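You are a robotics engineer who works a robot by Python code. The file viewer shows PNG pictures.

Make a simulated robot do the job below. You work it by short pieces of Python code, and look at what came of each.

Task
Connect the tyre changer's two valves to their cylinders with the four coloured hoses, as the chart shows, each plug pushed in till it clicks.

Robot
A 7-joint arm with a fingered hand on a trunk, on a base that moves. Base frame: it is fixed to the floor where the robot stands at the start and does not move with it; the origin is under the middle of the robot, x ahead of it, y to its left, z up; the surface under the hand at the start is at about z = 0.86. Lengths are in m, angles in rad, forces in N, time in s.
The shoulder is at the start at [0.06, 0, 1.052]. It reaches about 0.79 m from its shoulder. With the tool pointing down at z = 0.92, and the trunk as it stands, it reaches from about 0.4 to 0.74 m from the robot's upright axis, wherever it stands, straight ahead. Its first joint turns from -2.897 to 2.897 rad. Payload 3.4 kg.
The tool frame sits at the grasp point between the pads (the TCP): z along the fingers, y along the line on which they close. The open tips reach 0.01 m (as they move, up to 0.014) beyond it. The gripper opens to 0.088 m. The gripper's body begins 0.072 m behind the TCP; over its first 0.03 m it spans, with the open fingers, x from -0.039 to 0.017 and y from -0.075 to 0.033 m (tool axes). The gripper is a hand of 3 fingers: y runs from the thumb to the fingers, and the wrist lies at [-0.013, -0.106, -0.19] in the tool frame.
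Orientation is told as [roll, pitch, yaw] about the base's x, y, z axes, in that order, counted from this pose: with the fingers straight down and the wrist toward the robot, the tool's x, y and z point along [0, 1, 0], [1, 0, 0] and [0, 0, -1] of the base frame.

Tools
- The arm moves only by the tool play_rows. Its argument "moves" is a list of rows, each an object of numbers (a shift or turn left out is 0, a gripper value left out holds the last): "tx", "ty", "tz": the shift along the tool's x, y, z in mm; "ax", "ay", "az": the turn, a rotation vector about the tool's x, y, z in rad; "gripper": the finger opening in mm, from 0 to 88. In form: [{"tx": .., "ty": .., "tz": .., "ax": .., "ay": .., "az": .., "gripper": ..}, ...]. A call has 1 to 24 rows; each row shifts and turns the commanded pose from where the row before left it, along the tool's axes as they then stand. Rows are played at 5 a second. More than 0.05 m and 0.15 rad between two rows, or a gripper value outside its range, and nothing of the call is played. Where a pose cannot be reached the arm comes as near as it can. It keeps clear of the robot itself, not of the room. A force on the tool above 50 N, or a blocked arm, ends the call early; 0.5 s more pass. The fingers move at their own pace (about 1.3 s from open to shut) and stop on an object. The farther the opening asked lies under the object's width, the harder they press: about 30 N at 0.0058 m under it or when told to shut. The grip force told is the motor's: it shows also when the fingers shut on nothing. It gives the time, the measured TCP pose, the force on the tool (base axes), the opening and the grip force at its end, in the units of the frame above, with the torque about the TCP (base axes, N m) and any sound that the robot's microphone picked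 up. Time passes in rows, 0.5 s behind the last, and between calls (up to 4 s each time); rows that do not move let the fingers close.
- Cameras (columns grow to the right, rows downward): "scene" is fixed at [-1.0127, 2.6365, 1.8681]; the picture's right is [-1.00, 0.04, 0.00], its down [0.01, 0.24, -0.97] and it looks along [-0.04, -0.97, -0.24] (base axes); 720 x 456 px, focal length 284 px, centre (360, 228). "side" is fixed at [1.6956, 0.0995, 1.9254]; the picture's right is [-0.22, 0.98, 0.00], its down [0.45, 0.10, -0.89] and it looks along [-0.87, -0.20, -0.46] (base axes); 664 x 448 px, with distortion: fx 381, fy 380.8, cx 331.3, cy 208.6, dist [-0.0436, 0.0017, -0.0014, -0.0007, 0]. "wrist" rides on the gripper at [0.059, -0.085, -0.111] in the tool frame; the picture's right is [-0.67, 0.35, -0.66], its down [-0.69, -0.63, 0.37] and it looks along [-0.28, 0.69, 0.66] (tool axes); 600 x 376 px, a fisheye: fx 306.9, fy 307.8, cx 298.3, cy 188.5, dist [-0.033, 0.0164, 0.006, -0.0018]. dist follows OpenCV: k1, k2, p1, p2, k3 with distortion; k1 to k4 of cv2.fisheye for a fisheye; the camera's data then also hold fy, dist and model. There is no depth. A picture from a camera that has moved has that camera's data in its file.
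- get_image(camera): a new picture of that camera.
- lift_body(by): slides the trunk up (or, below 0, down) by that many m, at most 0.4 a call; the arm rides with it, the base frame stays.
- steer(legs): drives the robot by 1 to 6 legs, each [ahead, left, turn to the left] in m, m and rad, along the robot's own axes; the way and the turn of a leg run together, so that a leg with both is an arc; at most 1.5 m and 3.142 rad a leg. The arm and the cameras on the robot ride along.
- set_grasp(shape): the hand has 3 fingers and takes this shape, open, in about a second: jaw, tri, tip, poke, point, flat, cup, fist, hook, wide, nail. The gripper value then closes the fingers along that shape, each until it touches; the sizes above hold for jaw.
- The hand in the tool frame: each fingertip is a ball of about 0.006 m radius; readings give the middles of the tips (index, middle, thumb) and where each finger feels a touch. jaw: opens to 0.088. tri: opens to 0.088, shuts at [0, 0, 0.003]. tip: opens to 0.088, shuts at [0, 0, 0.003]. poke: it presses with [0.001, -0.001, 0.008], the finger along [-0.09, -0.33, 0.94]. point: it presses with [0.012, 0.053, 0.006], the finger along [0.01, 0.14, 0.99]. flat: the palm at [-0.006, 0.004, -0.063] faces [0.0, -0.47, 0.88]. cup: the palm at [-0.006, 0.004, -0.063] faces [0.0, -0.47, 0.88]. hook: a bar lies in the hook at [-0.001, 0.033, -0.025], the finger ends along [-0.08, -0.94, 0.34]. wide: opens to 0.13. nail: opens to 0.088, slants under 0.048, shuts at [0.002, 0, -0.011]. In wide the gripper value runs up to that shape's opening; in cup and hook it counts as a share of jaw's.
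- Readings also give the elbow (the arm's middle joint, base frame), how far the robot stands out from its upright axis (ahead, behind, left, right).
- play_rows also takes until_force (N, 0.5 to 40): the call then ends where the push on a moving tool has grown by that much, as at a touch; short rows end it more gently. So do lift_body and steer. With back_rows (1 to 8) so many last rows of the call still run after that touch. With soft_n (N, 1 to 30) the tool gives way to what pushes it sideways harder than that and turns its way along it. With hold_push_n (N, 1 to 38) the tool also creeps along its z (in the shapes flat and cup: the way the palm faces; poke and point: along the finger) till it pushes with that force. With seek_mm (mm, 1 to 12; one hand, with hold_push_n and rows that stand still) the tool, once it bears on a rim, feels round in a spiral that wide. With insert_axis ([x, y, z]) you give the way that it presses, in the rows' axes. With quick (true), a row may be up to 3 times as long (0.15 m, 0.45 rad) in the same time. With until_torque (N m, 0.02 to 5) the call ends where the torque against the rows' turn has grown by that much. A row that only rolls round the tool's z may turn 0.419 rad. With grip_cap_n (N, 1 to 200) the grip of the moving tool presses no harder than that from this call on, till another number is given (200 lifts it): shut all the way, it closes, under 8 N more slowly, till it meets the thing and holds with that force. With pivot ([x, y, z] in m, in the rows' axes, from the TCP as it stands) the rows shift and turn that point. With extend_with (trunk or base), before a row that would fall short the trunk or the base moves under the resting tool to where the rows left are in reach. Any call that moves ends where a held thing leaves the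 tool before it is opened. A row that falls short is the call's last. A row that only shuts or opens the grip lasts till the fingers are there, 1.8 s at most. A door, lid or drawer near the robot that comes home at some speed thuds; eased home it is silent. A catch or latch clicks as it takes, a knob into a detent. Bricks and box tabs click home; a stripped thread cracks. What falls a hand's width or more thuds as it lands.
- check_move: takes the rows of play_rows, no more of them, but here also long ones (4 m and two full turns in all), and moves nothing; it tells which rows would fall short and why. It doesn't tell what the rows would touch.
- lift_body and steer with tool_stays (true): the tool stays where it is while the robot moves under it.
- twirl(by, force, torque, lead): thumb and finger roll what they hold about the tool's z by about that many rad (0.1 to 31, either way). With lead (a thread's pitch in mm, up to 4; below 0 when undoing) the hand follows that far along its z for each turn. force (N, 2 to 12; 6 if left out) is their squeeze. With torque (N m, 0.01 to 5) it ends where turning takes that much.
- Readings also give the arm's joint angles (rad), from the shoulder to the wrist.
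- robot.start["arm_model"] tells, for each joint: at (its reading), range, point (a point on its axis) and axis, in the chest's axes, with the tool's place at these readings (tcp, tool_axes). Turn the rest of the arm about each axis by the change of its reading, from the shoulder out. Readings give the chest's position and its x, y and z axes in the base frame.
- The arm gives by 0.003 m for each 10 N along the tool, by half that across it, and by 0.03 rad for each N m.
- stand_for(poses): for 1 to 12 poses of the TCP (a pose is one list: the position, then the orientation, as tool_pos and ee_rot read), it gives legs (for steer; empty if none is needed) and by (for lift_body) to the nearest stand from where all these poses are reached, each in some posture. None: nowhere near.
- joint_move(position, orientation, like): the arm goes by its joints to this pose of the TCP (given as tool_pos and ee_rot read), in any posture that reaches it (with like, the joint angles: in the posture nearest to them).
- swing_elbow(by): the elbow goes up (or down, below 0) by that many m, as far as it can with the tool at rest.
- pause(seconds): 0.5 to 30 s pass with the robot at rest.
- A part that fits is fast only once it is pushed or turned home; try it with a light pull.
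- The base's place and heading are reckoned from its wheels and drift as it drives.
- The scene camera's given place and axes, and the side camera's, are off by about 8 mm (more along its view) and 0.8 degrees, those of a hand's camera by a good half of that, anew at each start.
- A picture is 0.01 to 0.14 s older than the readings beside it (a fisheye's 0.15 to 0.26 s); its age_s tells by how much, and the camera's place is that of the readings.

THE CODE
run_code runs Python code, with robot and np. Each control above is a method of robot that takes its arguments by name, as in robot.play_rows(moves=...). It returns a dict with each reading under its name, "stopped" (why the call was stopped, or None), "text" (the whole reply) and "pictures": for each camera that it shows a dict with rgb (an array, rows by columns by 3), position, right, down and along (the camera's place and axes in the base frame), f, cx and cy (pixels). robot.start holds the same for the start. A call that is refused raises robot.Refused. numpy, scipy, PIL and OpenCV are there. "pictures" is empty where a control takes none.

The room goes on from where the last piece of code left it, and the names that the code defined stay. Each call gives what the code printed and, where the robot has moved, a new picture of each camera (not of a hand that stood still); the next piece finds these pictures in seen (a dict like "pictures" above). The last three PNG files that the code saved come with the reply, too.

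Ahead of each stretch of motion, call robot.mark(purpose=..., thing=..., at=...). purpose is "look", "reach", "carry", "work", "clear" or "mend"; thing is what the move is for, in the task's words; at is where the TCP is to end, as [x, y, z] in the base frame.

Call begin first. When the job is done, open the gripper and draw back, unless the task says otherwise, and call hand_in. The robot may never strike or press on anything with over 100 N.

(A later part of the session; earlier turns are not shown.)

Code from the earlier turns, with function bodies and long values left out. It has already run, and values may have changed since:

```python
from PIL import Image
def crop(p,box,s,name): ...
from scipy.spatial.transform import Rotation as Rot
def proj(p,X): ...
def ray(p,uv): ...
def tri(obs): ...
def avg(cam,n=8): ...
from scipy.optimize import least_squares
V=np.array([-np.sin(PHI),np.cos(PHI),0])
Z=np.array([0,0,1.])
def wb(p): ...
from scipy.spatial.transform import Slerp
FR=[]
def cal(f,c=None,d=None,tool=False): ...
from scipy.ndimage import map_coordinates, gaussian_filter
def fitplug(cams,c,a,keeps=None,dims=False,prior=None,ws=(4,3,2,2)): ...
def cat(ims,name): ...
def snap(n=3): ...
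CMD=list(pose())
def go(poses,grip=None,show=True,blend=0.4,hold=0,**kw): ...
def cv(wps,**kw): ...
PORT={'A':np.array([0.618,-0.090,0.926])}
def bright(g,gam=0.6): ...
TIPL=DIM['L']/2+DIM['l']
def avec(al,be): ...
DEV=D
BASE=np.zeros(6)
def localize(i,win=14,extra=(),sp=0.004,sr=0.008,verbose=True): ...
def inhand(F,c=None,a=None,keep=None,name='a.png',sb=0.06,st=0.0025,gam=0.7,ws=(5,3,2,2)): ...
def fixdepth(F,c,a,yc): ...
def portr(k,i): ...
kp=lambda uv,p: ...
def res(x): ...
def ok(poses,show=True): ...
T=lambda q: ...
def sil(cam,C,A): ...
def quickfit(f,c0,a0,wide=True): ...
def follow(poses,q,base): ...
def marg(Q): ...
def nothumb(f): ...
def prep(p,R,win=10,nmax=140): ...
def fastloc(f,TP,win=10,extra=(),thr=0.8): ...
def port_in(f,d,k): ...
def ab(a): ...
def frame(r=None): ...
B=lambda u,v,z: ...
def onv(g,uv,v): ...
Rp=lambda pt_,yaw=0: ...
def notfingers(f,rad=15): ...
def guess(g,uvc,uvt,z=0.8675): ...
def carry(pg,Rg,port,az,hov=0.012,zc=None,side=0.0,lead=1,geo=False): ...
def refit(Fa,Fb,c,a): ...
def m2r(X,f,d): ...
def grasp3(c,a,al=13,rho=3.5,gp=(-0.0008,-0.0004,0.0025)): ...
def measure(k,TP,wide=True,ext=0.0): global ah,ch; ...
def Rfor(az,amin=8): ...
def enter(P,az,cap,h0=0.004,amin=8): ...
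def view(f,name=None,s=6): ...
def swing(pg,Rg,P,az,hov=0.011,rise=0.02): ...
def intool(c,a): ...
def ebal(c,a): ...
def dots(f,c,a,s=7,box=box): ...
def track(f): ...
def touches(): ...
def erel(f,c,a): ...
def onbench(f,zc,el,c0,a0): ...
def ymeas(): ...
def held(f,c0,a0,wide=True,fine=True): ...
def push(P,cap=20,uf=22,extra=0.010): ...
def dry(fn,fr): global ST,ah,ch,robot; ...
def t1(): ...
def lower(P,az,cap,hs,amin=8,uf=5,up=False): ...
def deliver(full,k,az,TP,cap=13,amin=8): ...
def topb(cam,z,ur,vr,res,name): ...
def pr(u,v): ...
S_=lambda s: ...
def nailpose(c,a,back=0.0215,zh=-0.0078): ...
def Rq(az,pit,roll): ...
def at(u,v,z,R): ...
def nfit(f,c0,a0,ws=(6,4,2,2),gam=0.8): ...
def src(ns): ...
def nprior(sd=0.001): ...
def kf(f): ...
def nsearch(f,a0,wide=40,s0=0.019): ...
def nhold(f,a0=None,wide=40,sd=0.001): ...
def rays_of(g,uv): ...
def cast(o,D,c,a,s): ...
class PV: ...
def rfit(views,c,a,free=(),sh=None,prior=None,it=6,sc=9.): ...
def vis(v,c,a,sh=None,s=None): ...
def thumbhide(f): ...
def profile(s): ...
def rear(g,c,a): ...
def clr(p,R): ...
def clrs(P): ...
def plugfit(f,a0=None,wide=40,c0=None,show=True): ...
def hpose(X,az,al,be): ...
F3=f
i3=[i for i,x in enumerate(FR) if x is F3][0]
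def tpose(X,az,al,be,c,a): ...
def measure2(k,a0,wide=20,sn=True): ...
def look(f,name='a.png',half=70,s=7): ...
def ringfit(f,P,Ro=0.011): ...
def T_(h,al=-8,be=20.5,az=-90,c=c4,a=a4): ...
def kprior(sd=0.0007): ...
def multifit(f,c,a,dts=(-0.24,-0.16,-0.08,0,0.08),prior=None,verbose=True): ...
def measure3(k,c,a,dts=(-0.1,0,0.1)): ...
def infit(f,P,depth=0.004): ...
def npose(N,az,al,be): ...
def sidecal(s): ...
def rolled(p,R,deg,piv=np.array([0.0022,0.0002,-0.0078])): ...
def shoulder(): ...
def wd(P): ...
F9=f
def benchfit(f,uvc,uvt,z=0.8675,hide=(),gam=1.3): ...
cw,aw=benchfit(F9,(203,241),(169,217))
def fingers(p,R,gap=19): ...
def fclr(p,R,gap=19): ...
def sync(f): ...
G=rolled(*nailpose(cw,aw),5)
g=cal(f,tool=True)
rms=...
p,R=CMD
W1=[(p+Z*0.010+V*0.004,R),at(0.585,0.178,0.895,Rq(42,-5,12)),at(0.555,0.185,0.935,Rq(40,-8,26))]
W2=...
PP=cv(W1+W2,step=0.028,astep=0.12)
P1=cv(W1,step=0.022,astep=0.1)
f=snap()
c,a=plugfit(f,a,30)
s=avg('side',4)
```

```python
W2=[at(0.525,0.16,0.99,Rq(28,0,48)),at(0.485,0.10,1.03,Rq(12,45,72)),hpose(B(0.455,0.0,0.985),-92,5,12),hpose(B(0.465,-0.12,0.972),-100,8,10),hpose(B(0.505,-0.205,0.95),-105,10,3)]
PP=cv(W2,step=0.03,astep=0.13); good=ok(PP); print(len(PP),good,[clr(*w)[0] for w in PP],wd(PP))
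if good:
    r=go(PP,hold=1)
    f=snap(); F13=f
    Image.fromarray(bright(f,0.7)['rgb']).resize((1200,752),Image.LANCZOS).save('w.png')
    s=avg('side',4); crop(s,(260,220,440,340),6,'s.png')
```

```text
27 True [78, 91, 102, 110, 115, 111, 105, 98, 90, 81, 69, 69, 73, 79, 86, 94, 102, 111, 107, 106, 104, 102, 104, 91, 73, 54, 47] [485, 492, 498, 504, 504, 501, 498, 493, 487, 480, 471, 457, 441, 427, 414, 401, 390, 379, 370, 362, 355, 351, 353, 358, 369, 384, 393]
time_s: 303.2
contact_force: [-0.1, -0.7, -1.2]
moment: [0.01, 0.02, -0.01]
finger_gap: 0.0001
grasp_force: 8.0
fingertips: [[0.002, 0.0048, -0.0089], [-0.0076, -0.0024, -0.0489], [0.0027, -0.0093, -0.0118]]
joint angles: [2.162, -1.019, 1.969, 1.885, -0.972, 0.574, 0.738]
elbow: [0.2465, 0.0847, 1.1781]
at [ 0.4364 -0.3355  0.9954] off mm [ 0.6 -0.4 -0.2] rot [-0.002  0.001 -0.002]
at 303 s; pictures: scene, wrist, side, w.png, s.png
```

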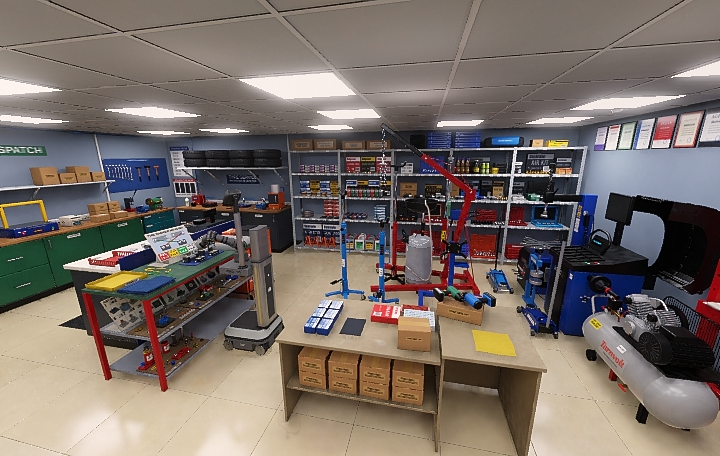

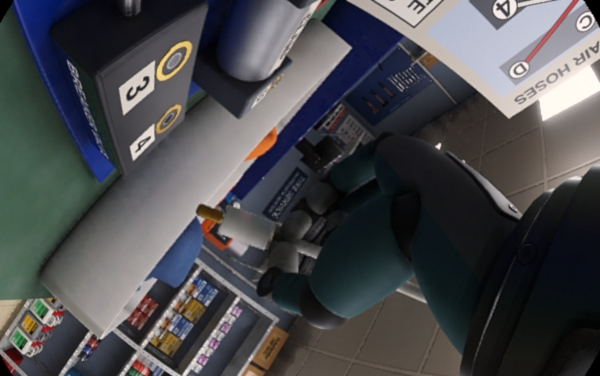

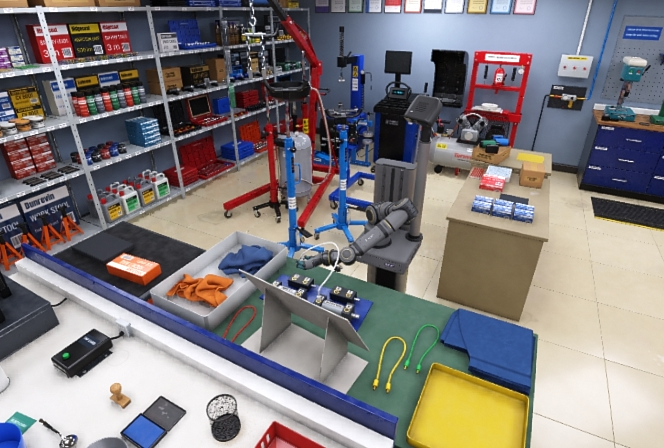

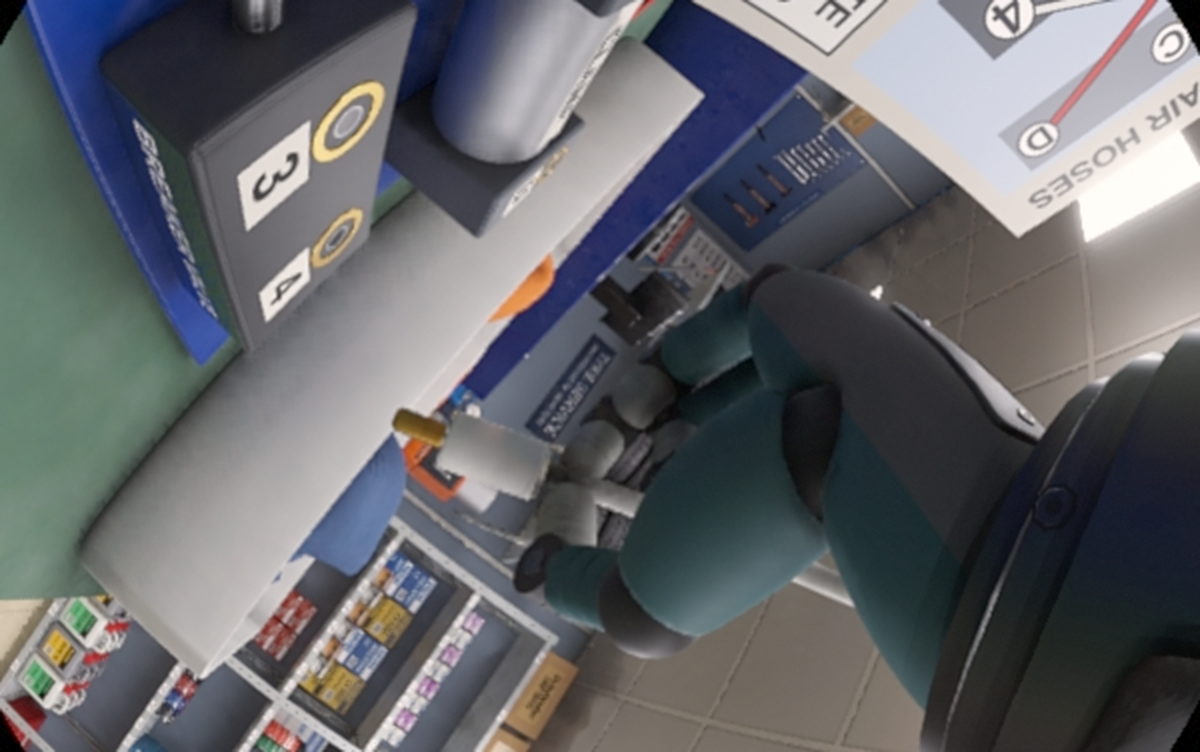

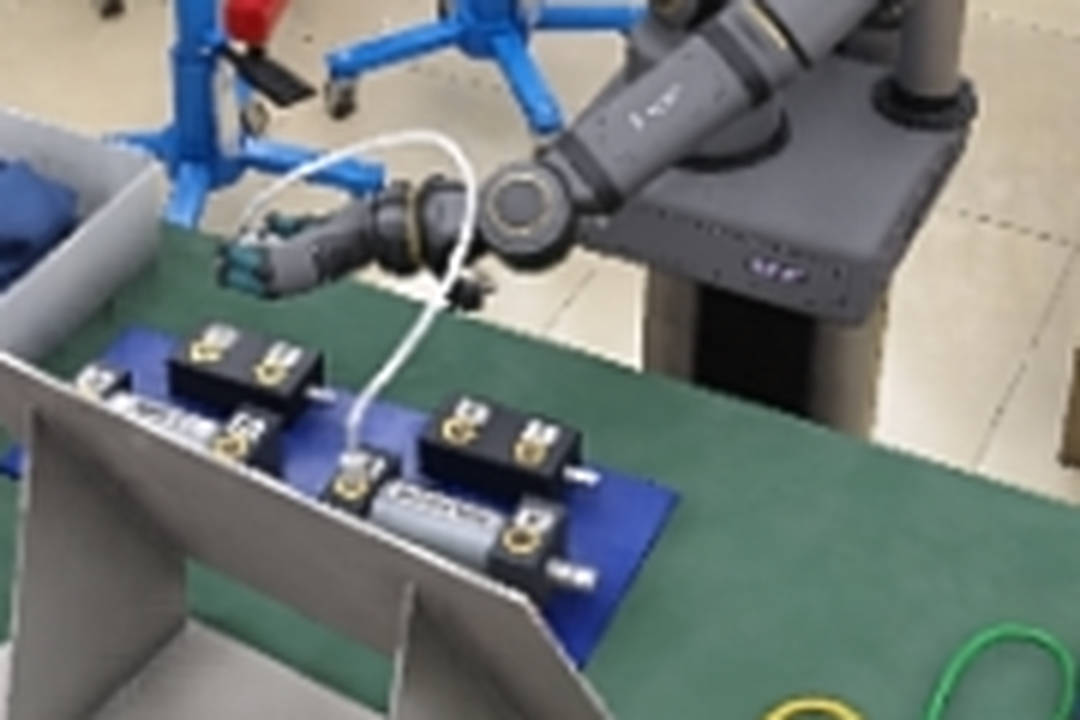

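```python
i13=len(FR)-1
c,a=nsearch(F13,avec(15,-20),35); c,a=multifit(F13,c,a,(-0.2,-0.1,0,0.1,0.2)); c13,a13=c,a; cat(vis(F13['v'],c,a),'a.png'); print(np.round(wb(F13['tR']@a),2))
g=cal(F13); d=localize(i13); ex=[]
for k in '34':
    Pk=port_in(F13,d,k); uv,rr,n=ringfit(F13,Pk); print(k,np.round(uv,1),np.round(proj(g,Pk),1),np.round(rr*1000,2),n); ex+=[(PORT[k],uv,0.2)]*4
d=localize(i13,extra=ex); P=port_in(F13,d,'4'); F13['P']=P; print(np.round(P*1000,1))
al,be=ab(a)
for az in (-120,-105,-90):
  for db in (0,8,16):
    print(az,db,clr(*tpose(P,az,al,be+db,c,a)),clr(*tpose(P-Z*0.013,az,al,be+db,c,a)))
```

```text
search [ 11.  -18.   19.    1.5  -0.5] 31.2
   -0.2 k [ -3.4 -11.9] [26.6 -8.6] cost 0.2962 tip [ 42.8 -10.2   8. ]
   -0.1 k [ -2.9 -10.6] [25.3 -9.3] cost 0.2948 tip [ 42.9 -10.1   8.2]
   0 k [-2.2 -9.1] [ 23.7 -10.2] cost 0.3009 tip [ 42.9 -10.    8.4]
   0.1 k [-1.1 -6.9] [ 18.8 -13.2] cost 0.3248 tip [ 43.3 -11.    6.8]
   0.2 k [-1.1 -7. ] [ 17.2 -14.1] cost 0.3310 tip [ 43.5 -11.8   5.6]
[-0.27 -0.2  -0.94]
localized 18 inl 17 med px 0.18 dev [-0.2  3.   0.4 -0.3 -0.4  4.2] sd [1.  1.4 0.5 1.8 1.7 4.7] extra []
3 [173.9  60.7] [169.9  63.6] 11.04 48
4 [168.4 118.3] [165.  122.5] 11.2 48
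localized 26 inl 25 med px 0.18 dev [-2.9  6.1  1.8 -0.4  6.2 -2.4] sd [0.1 0.2 0.1 1.4 0.6 0.8] extra [0.  0.  0.  0.  0.1 0.1 0.1 0.1]
[ 452.6 -355.5  903.7]
-120 0 (9, 'cam', 'v12') (-3, 'cam', 'v12')
-120 8 (24, 'cam', 'v12') (12, 'cam', 'v12')
-120 16 (19, 'fing', 'cCD') (9, 'fing', 'cCD')
-105 0 (12, 'cam', 'v12') (1, 'cam', 'v12')
-105 8 (28, 'cam', 'v12') (16, 'cam', 'v12')
-105 16 (20, 'fing', 'cCD') (11, 'fing', 'cCD')
-90 0 (34, 'thumb', 'v34') (21, 'thumb', 'v34')
-90 8 (31, 'fing', 'cCD') (23, 'fing', 'cCD')
-90 16 (23, 'fing', 'cCD') (15, 'fing', 'cCD')
at 303 s; pictures: a.png
```

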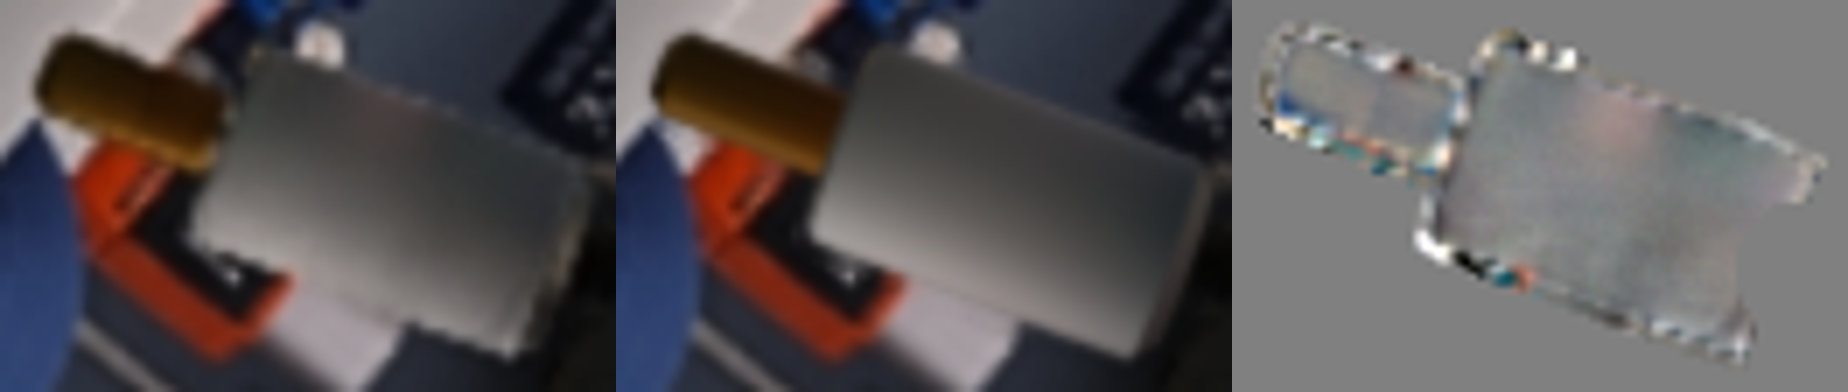

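```python
sync(F13)
T=tpose(P+Z*0.009,-97,26,-9,c13,a13); PP=cv([(T[0]+Z*0.012-(T[0]-CMD[0])*[.15,.15,0],Slerp([0,1],Rot.from_matrix([CMD[1],T[1]]))(0.8).as_matrix()),T],step=0.014,astep=0.08); print(len(PP),[clr(*w)[0] for w in PP])
r=go(PP,hold=1)
f=snap(2); F14=f; i14=len(FR)-1
c,a=nsearch(f,a13,15); c,a=multifit(f,c,a,(-0.12,0,0.12)); c14,a14=c,a; cat(vis(f['v'],c,a),'b.png'); print(np.round(wb(f['tR']@a),2))
def portfix(f,P0,others=(),R0=0.0111):
    """port centre from its ring: pixel, size and the plane's slant"""
    g=cal(f); uv,rr,n=ringfit(f,P0,R0); dd=ray(g,uv); dist=np.linalg.norm(P0-g['position'])
    Pa=g['position']+dd*dist; uv,rr,n=ringfit(f,Pa,R0); dd=ray(g,uv)
    print('ring px',np.round(uv,1),'n',n,'range: prior %.1f size %.1f plane %.1f'%(dist*1000,dist*R0/rr*1000,(P0[2]-g['position'][2])/dd[2]*1000),'slant',round(np.degrees(np.arcsin(-dd[2])),1)); return g['position']+dd*dist,uv
P14,uv=portfix(f,P); f['uvp']=uv; f['P']=P14
F13['uvp']=ringfit(F13,P)[0]; Xt=tri([(cal(F13),F13['uvp']),(cal(f),uv)]); print(np.round(Xt[0]*1000,1),Xt[1],np.round(P14*1000,1))
def report(f,P):
    c,a=f['plug']; tip=f['tp']+f['tR']@(c+a*TIPL); los=(P-cal(f)['position'])*[1,1,0]; los/=np.linalg.norm(los); e=tip-P; f['los']=los
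    print('tip-port: along sight %.1f across %.1f up %.1f'%(e@los*1000,e@np.cross(Z,los)*1000,e[2]*1000),'axis',np.round(wb(f['tR']@a),3))
report(f,P14); look(f)
```

```text
6 [46, 45, 43, 40, 36, 33]
time_s: 304.9
contact_force: [-0.5, 0.0, -0.5]
moment: [0.0, -0.01, -0.01]
finger_gap: 0.0001
grasp_force: 8.1
fingertips: [[0.002, 0.0048, -0.0089], [-0.0076, -0.0024, -0.0489], [0.0027, -0.0093, -0.0118]]
joint angles: [2.206, -1.206, 1.852, 1.92, -0.944, 0.183, 1.133]
elbow: [0.266, 0.0833, 1.1369]
at [ 0.4515 -0.3678  0.957 ] off mm [ 0.9 -0.6  1.1] rot [ 0.002 -0.001  0.002]
search [26.3 -9.3 19.5  1.5 -0.5] 30.5
   -0.12 k [-1.6 -8.4] [ 24.1 -10.4] cost 0.1562 tip [42.7 -9.6  9.4]
   0 k [-1.6 -8.4] [ 24.1 -10.4] cost 0.1549 tip [42.8 -9.6  9.4]
   0.12 k [-1.6 -8.4] [ 24.1 -10.4] cost 0.1563 tip [42.8 -9.6  9.4]
[-0.02  0.04 -1.  ]
ring px [175.8 201.5] n 48 range: prior 145.7 size 143.8 plane 143.7 slant 15.9
[ 453.9 -365.   900.5] [array([-0.2,  0. ]), array([ 0.2, -0.1])] [ 452.6 -355.3  903.2]
tip-port: along sight 1.9 across 0.7 up 10.3 axis [-0.017  0.039 -0.999]
at 305 s; pictures: scene, wrist, side, b.png, a.png
```

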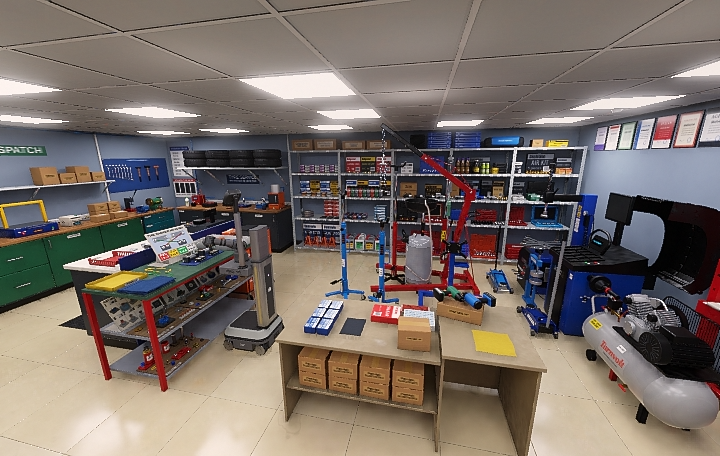

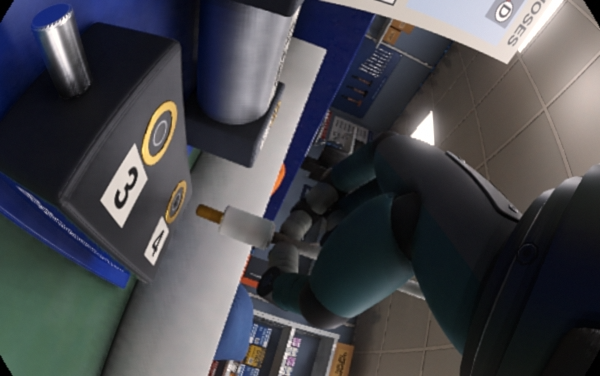

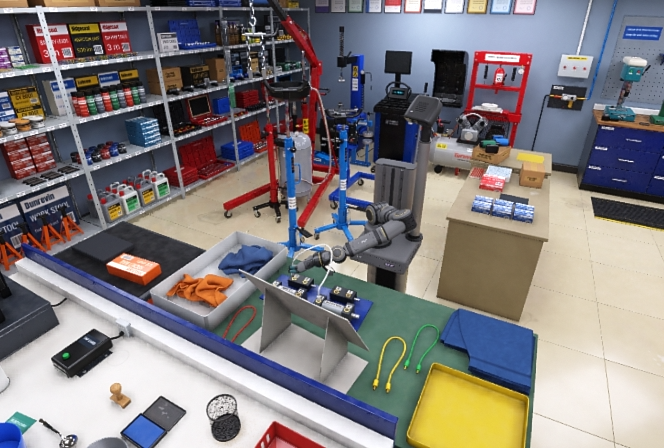

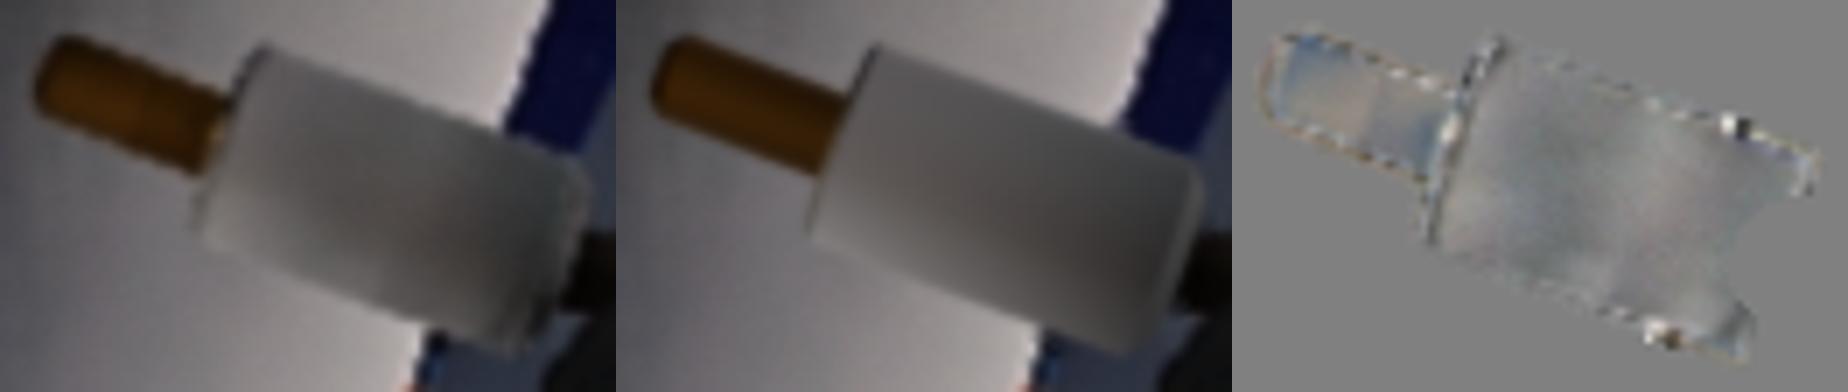

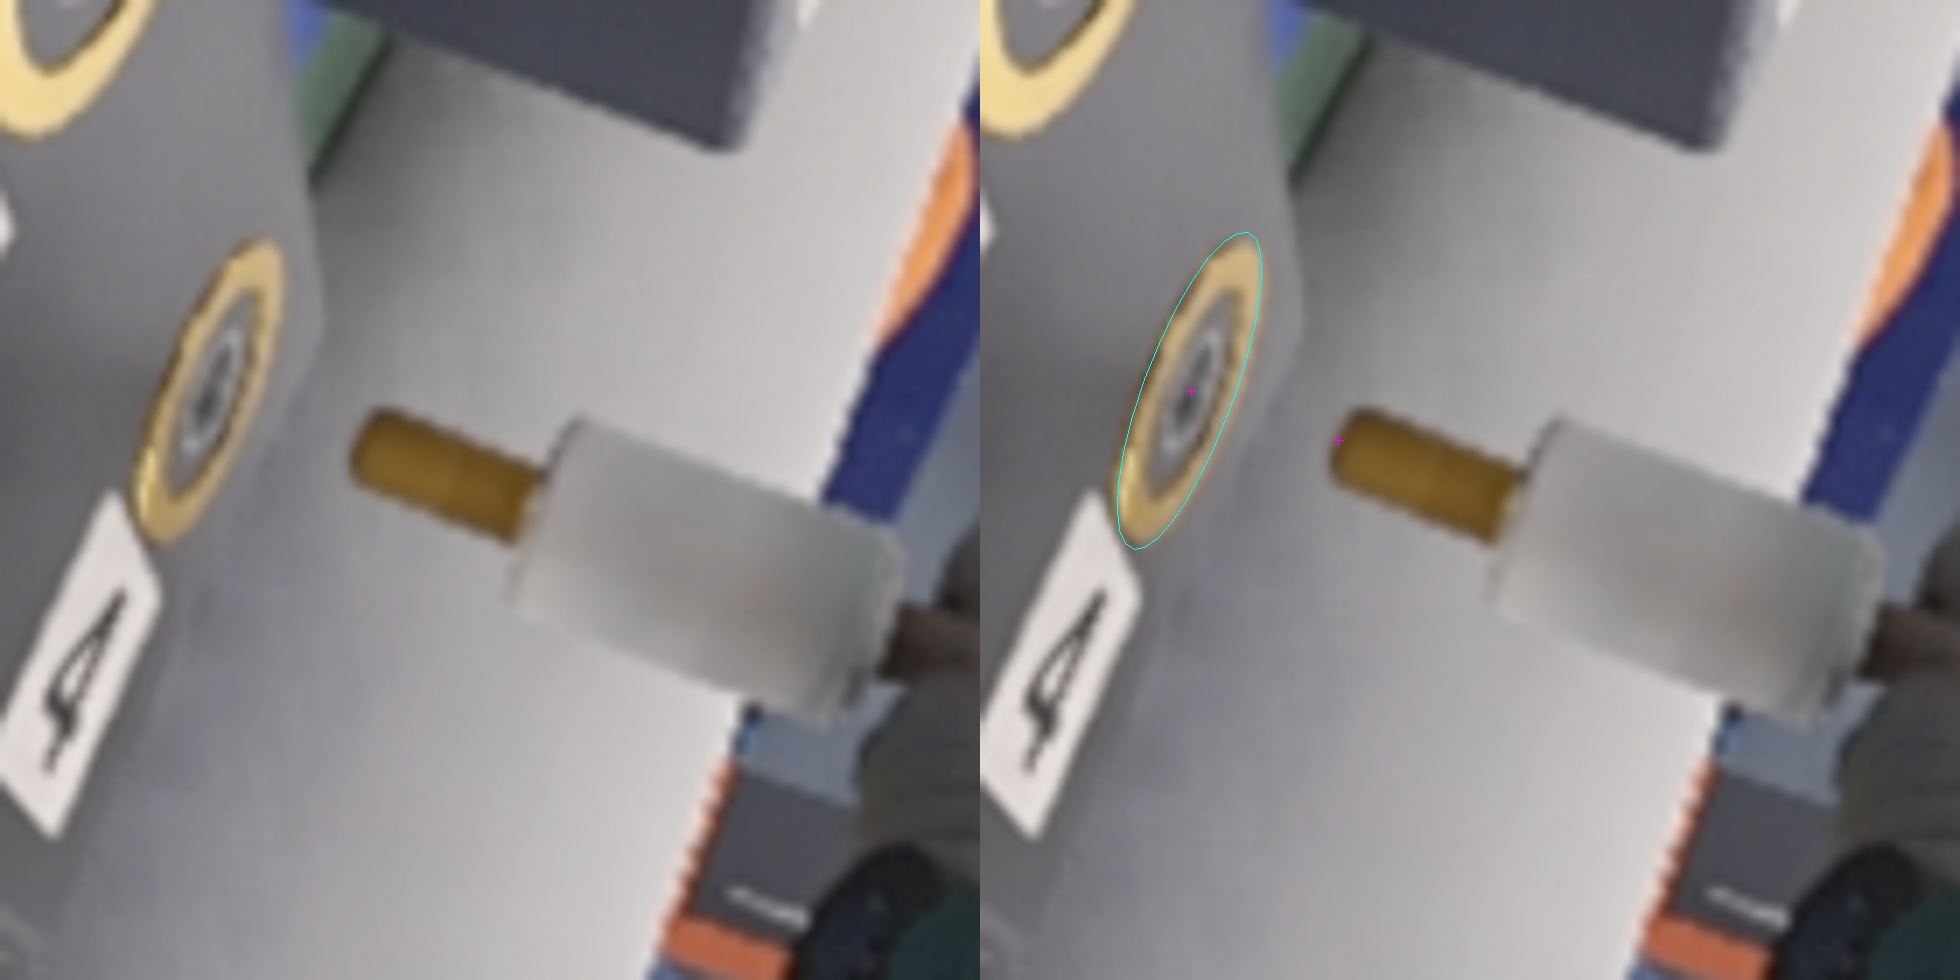

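```python
def ringedges(g,X,Ro,sign=1,w=2.5,n=64,thr=6):
    im=g['rgb'].astype(float); ye=(im[...,0]+im[...,1])/2-im[...,2]; ye=ye/(im.mean(2)+40)*150
    ts=np.arange(-w,w+.01,.25); th=np.linspace(0,2*np.pi,n,endpoint=False); N=np.c_[np.cos(th),np.sin(th),0*th]
    uv=proj(g,X+Ro*N); c0=proj(g,X); tg=np.roll(uv,-1,0)-np.roll(uv,1,0); nn=np.c_[tg[:,1],-tg[:,0]]; nn/=np.linalg.norm(nn,axis=1)[:,None]; nn*=np.sign(((uv-c0)*nn).sum(1))[:,None]; out=[]
    for i in range(n):
        if not (4<uv[i,0]<595 and 4<uv[i,1]<371): continue
        q=uv[i]+ts[:,None]*nn[i]; gg=-sign*np.gradient(gaussian_filter(map_coordinates(ye,q.T[::-1],order=1,mode='nearest'),2))*4; j=np.argmax(gg)
        if gg[j]>thr and 0<j<len(ts)-1:
            dj=(gg[j-1]-gg[j+1])/(2*(gg[j-1]-2*gg[j]+gg[j+1])); out.append((N[i],uv[i]+(ts[j]+dj*.25)*nn[i],nn[i]))
    return [np.array(x) for x in zip(*out)]
def ringpose(f,d0,keys,Ro=0.0111,Ri=0.0071,sR=0.0003,sr=0.004,verbose=True,ports=None):
    PT=ports or PORT
    x=np.r_[d0,Ro,Ri,0.]; d00=np.r_[d0[:3],0,0,BASE[5]]
    for w in (4,2.5,1.8):
        g=bright(cal(f,d=x[:6]),0.7); E=[(k,j,ringedges(g,PT[k],x[6+j],1-2*j,w if j==0 else min(w,2))) for k in keys for j in ((0,) if w>3 else (0,1))]
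        def res(x):
            g=cal(f,d=x[:6]); r=np.concatenate([(((proj(g,PT[k]+x[6+j]*e[0])-e[1])*e[2]).sum(1)+x[8]*(1-2*j))/0.5 for k,j,e in E if len(e)])
            return np.r_[np.sign(r)*np.sqrt(2*np.log1p(r*r/2)),(x[:3]-d00[:3])/0.01,(x[3:6]-d00[3:])/[sr,sr,0.008],(x[6]-Ro)/sR,(x[7]-Ri)/0.001,x[8]/0.3]
        s=least_squares(res,x,x_scale=[1e-3]*8+[1]); x=s.x
    C=np.linalg.inv(s.jac.T@s.jac); g=cal(f,d=x[:6])
    if verbose: print('dev',np.round(x[:6]*1000,1),'Ro %.2f Ri %.2f bias %.2f'%(x[6]*1e3,x[7]*1e3,x[8]),'rms %.2f'%(np.sqrt(2*s.cost/len(s.fun))*.5),'ranges',[round(np.linalg.norm(PT[k]-g['position'])*1000,1) for k in keys],'sd',np.round(np.sqrt(np.diag(C))[:7]*1000,2))
    return x[:6]
print(np.round((PORT['3']-PORT['4'])*1000,2),np.round((PORT['1']-PORT['2'])*1000,2),np.linalg.norm(PORT['3']-PORT['4']),np.linalg.norm(PORT['1']-PORT['2']))
d13=ringpose(F13,DEV[i13],'34'); d14=ringpose(F14,DEV[i13],'34')
ringpose(F3,DEV[i3],'B',sR=0.001); print(np.linalg.norm(PORT['B']-cal(F3,d=DEV[i3])['position']))
P14=port_in(F14,d14,'4'); report(F14,P14)
```

```text
[11.75 50.35 -0.3 ] [11.31 49.9  -0.63] 0.05170822051695481 0.051166619377511956
dev [-3.3  6.3  2.   1.   2.1  4.1] Ro 10.62 Ri 7.33 bias 0.84 rms 0.17 ranges [np.float64(139.0), np.float64(181.5)] sd [0.34 0.5  0.3  2.39 2.74 2.88 0.08]
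dev [-2.8  4.6  1.9 -4.2  7.7  2.4] Ro 10.69 Ri 7.45 bias 0.81 rms 0.23 ranges [np.float64(99.9), np.float64(144.1)] sd [0.15 0.42 0.13 1.86 2.25 2.45 0.07]
dev [-3.2  2.3  1.4  1.9 -1.1  3.7] Ro 10.43 Ri 7.57 bias 0.78 rms 0.18 ranges [np.float64(158.2)] sd [4.64 5.51 2.89 3.22 3.2  8.   0.52]
0.1557931041111305
tip-port: along sight 3.5 across 0.7 up 9.9 axis [-0.017  0.039 -0.999]
at 305 s; pictures: none, as the robot has not moved
```

```python
sync(F14); p,R=CMD; c,a=F14['plug']; tip=p+R@(c+a*TIPL)-F14['los']*0.0005
dxy=(P14-tip)*[1,1,0]; h0=(tip-P14)[2]
PP=[(p+dxy*t+Z*(h-h0),R) for t,h in ((0.6,0.0065),(1,0.0035),(1,0.0015),(1,-0.0005),(1,-0.0025),(1,-0.0045))]
robot.mark(purpose='work',thing='white hose plug into port 4',at=[float(x) for x in p+dxy+Z*(-0.013-h0)])
r=go(PP,until_force=3)
f=snap(2); F15=f
d15=ringpose(f,d14,'3',Ro=0.01066,sR=0.00005); f['P']=port_in(f,d15,'4'); f['plug']=(c,a); report(f,f['P']); look(f)
```

```text
time_s: 306.5
contact_force: [0.0, 0.4, 2.4]
moment: [0.02, 0.01, 0.0]
finger_gap: 0.0004
grasp_force: 7.9
fingertips: [[0.0037, 0.0047, -0.0101], [-0.0076, -0.0024, -0.0489], [0.0027, -0.0093, -0.0118]]
joint angles: [2.196, -1.255, 1.859, 1.929, -0.923, 0.171, 1.166]
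elbow: [0.2671, 0.0895, 1.1238]
at [ 0.4496 -0.3642  0.9435] off mm [-0.7  0.7  0.9] rot [-0.002 -0.001 -0.001]
dev [-3.1  4.7  1.6  3.5  2.2  3.7] Ro 10.66 Ri 7.63 bias 0.79 rms 0.18 ranges [np.float64(99.6)] sd [0.55 0.71 0.24 2.39 2.38 7.99 0.05]
tip-port: along sight -0.7 across -0.5 up -3.9 axis [-0.016  0.038 -0.999]
at 307 s; pictures: scene, wrist, side, a.png
```

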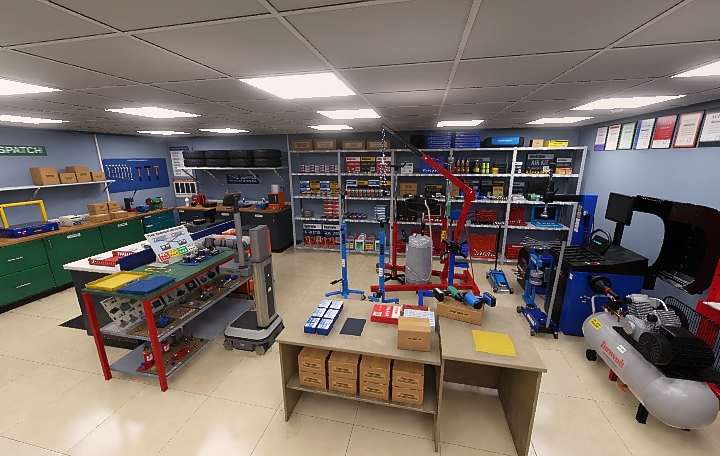

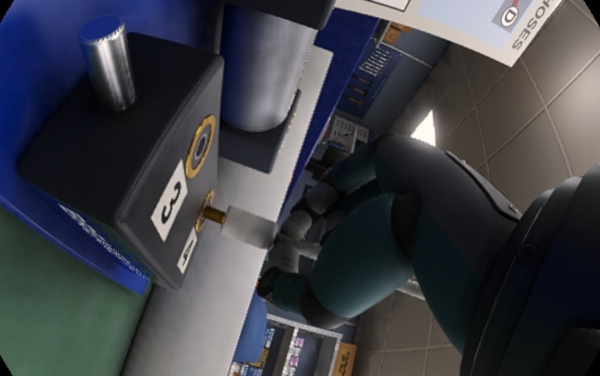

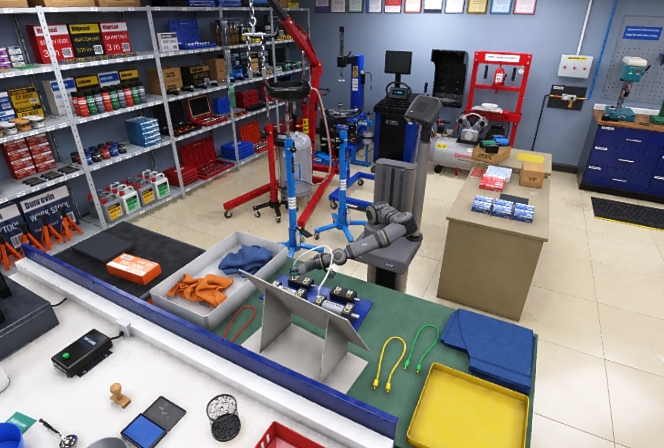

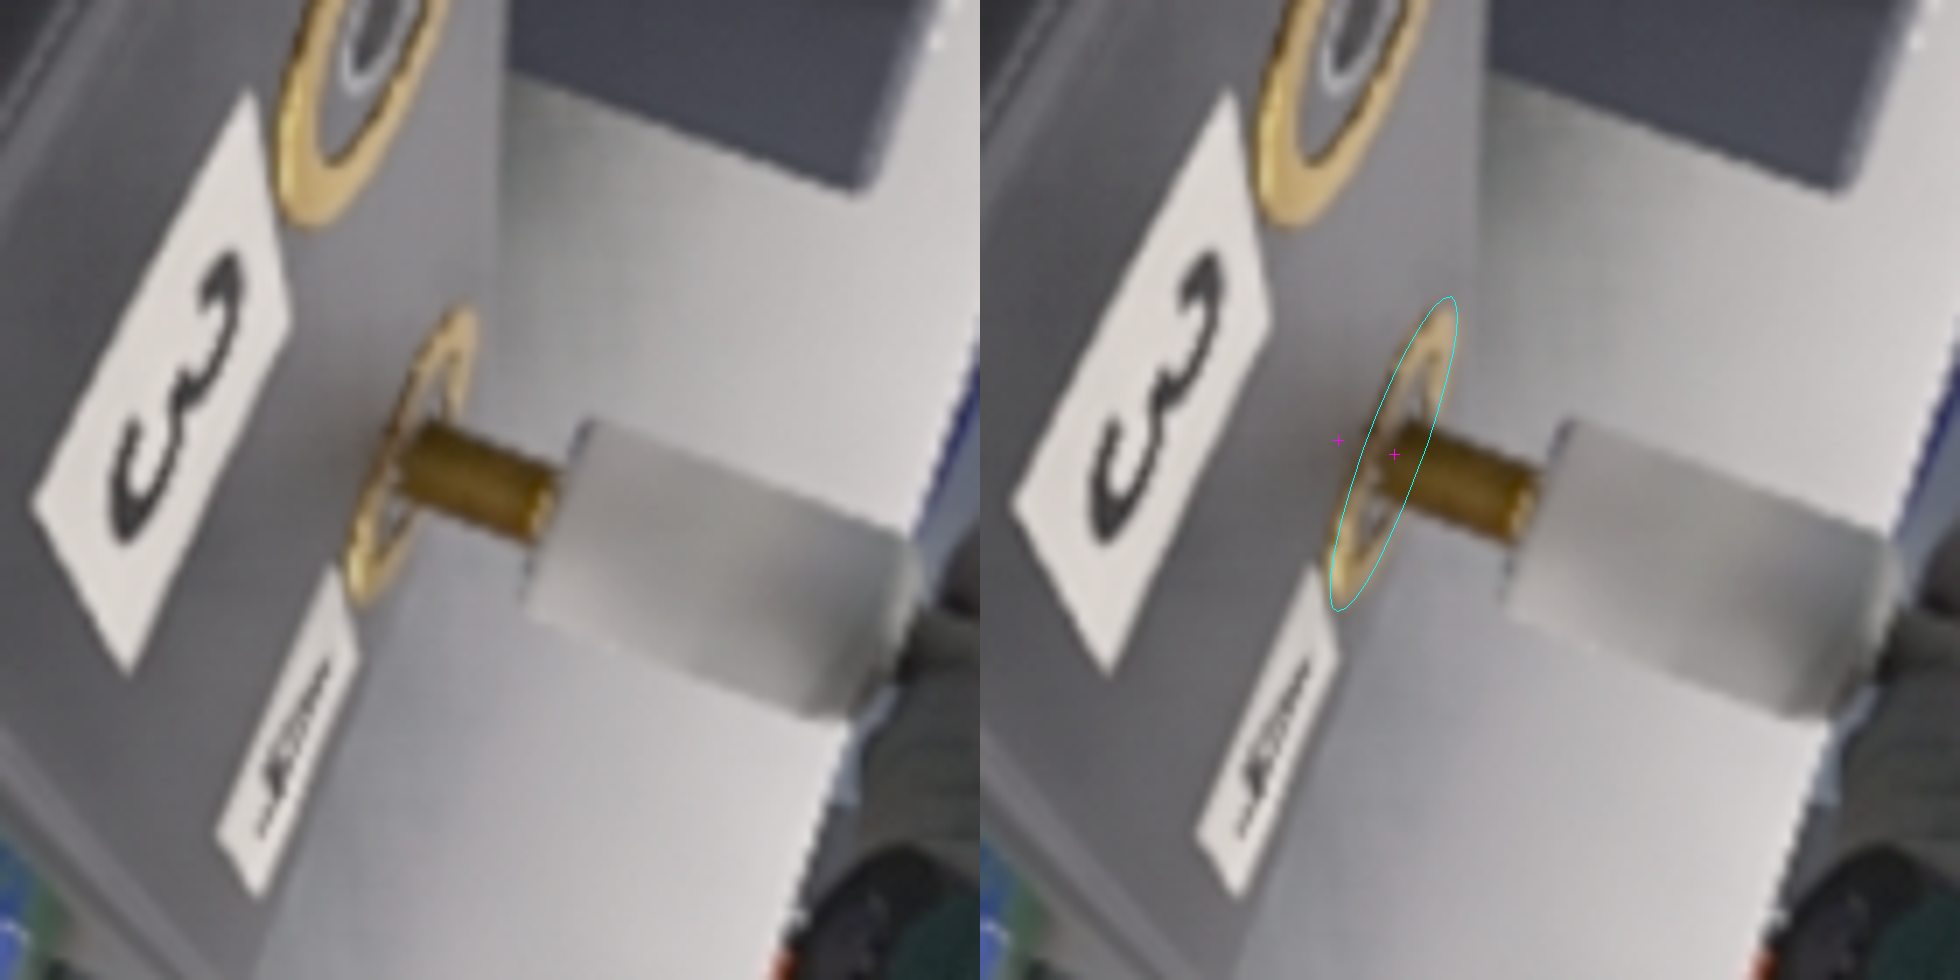

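```python
p,R=CMD
PP=[(p-Z*dz*1e-3,R) for dz in (2,4.5,7,9.5,11.5,13)]
print([clr(*w) for w in PP][-1])
r=go(PP,until_force=15)
f=snap(2); F16=f
crop(bright(f,0.7),(190,160,330,290),7,'a.png')
```

```text
(17, 'cam', 'v12')
time_s: 308.4
contact_force: [-0.3, -0.6, 8.6]
moment: [0.06, 0.01, 0.02]
finger_gap: 0.0009
grasp_force: 8.6
fingertips: [[0.0037, 0.0047, -0.0101], [-0.0076, -0.0024, -0.0489], [0.0006, -0.0091, -0.0115]]
touch: [[0.007, 0.0011, -0.006], -, [0.0052, -0.0064, -0.0063]]
joint angles: [2.197, -1.297, 1.871, 1.923, -0.908, 0.162, 1.19]
elbow: [0.2694, 0.0919, 1.1163]
heard: snap
at [ 0.4494 -0.364   0.9324] off mm [-1.   0.9  2.8] rot [-0.001 -0.002 -0.001]
at 308 s; pictures: scene, wrist, side, a.png
```

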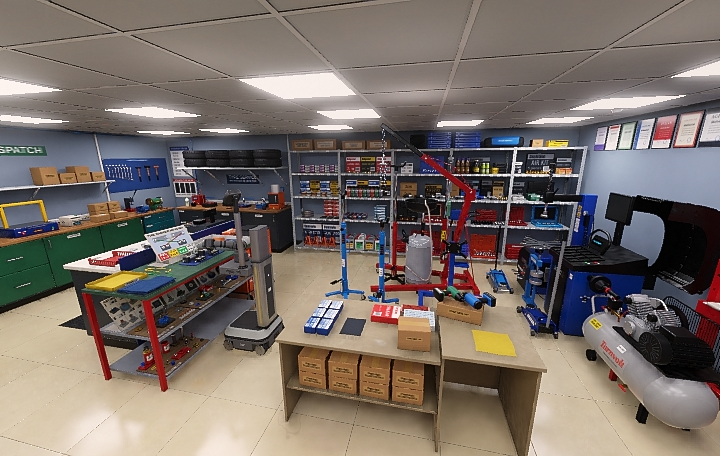

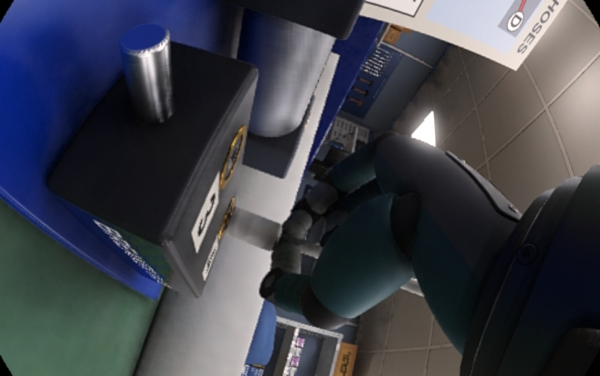

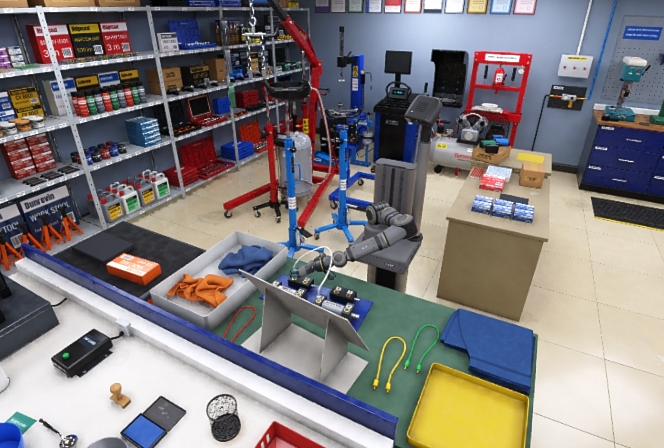

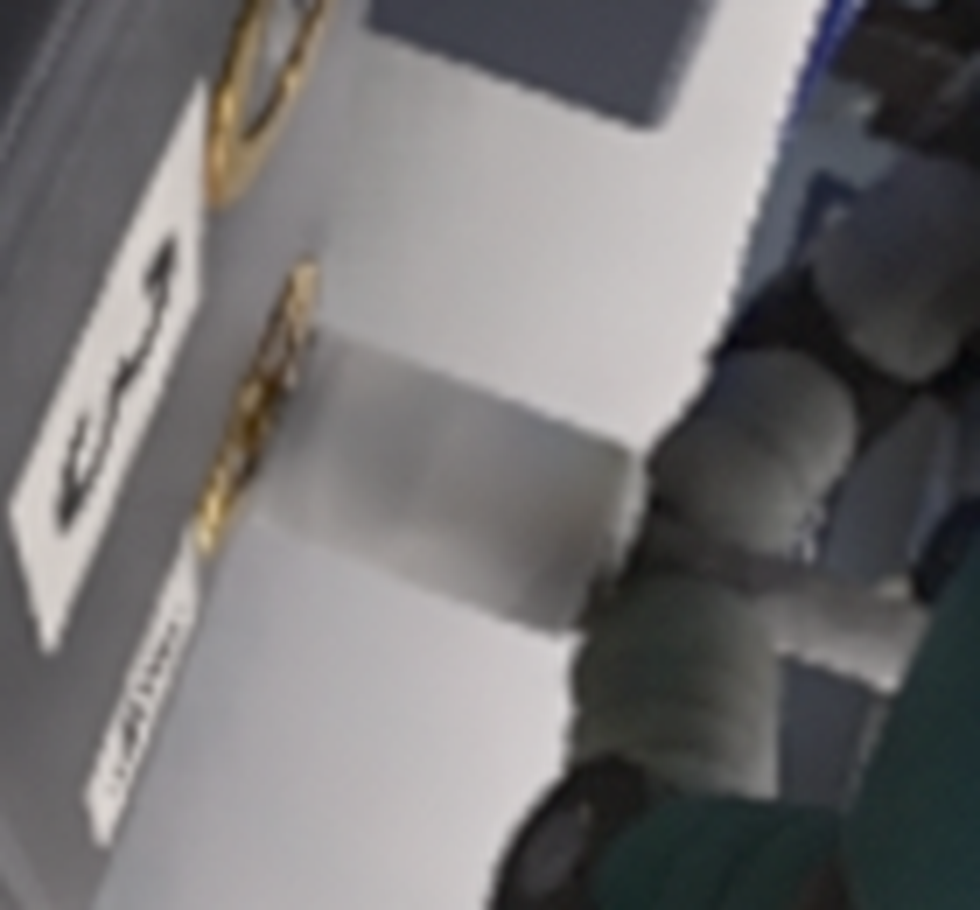

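```python
def pull(name,up=0.009):
    p,R=CMD; robot.mark(purpose='work',thing='light pull on '+name,at=[float(x) for x in p+Z*up])
    r=go([(p+Z*up*t,R) for t in (0.45,0.75,1)],hold=2,blend=0); return snap(2)
F17=pull('the white plug in port 4')
crop(bright(F17,0.7),(190,160,330,290),7,'a.png')
s=avg('side',6); crop(s,(260,220,440,340),6,'s.png'); sc=avg('scene',6); crop(sc,(160,220,260,290),11,'sc.png')
```

```text
time_s: 309.8
contact_force: [-0.3, 1.5, -6.2]
mean force: [0.12, 0.63, -5.14]
moment: [-0.1, 0.0, 0.02]
finger_gap: 0.0
grasp_force: 7.8
fingertips: [[0.0043, 0.0049, -0.0103], [-0.0076, -0.0024, -0.0489], [0.0021, -0.01, -0.0104]]
joint angles: [2.192, -1.283, 1.864, 1.929, -0.909, 0.164, 1.176]
elbow: [0.2657, 0.0906, 1.1189]
at [ 0.4503 -0.3629  0.9365] off mm [-0.1  2.  -2.1] rot [-0.002  0.002 -0.001]
at 310 s; pictures: scene, wrist, side, a.png, s.png, sc.png
```

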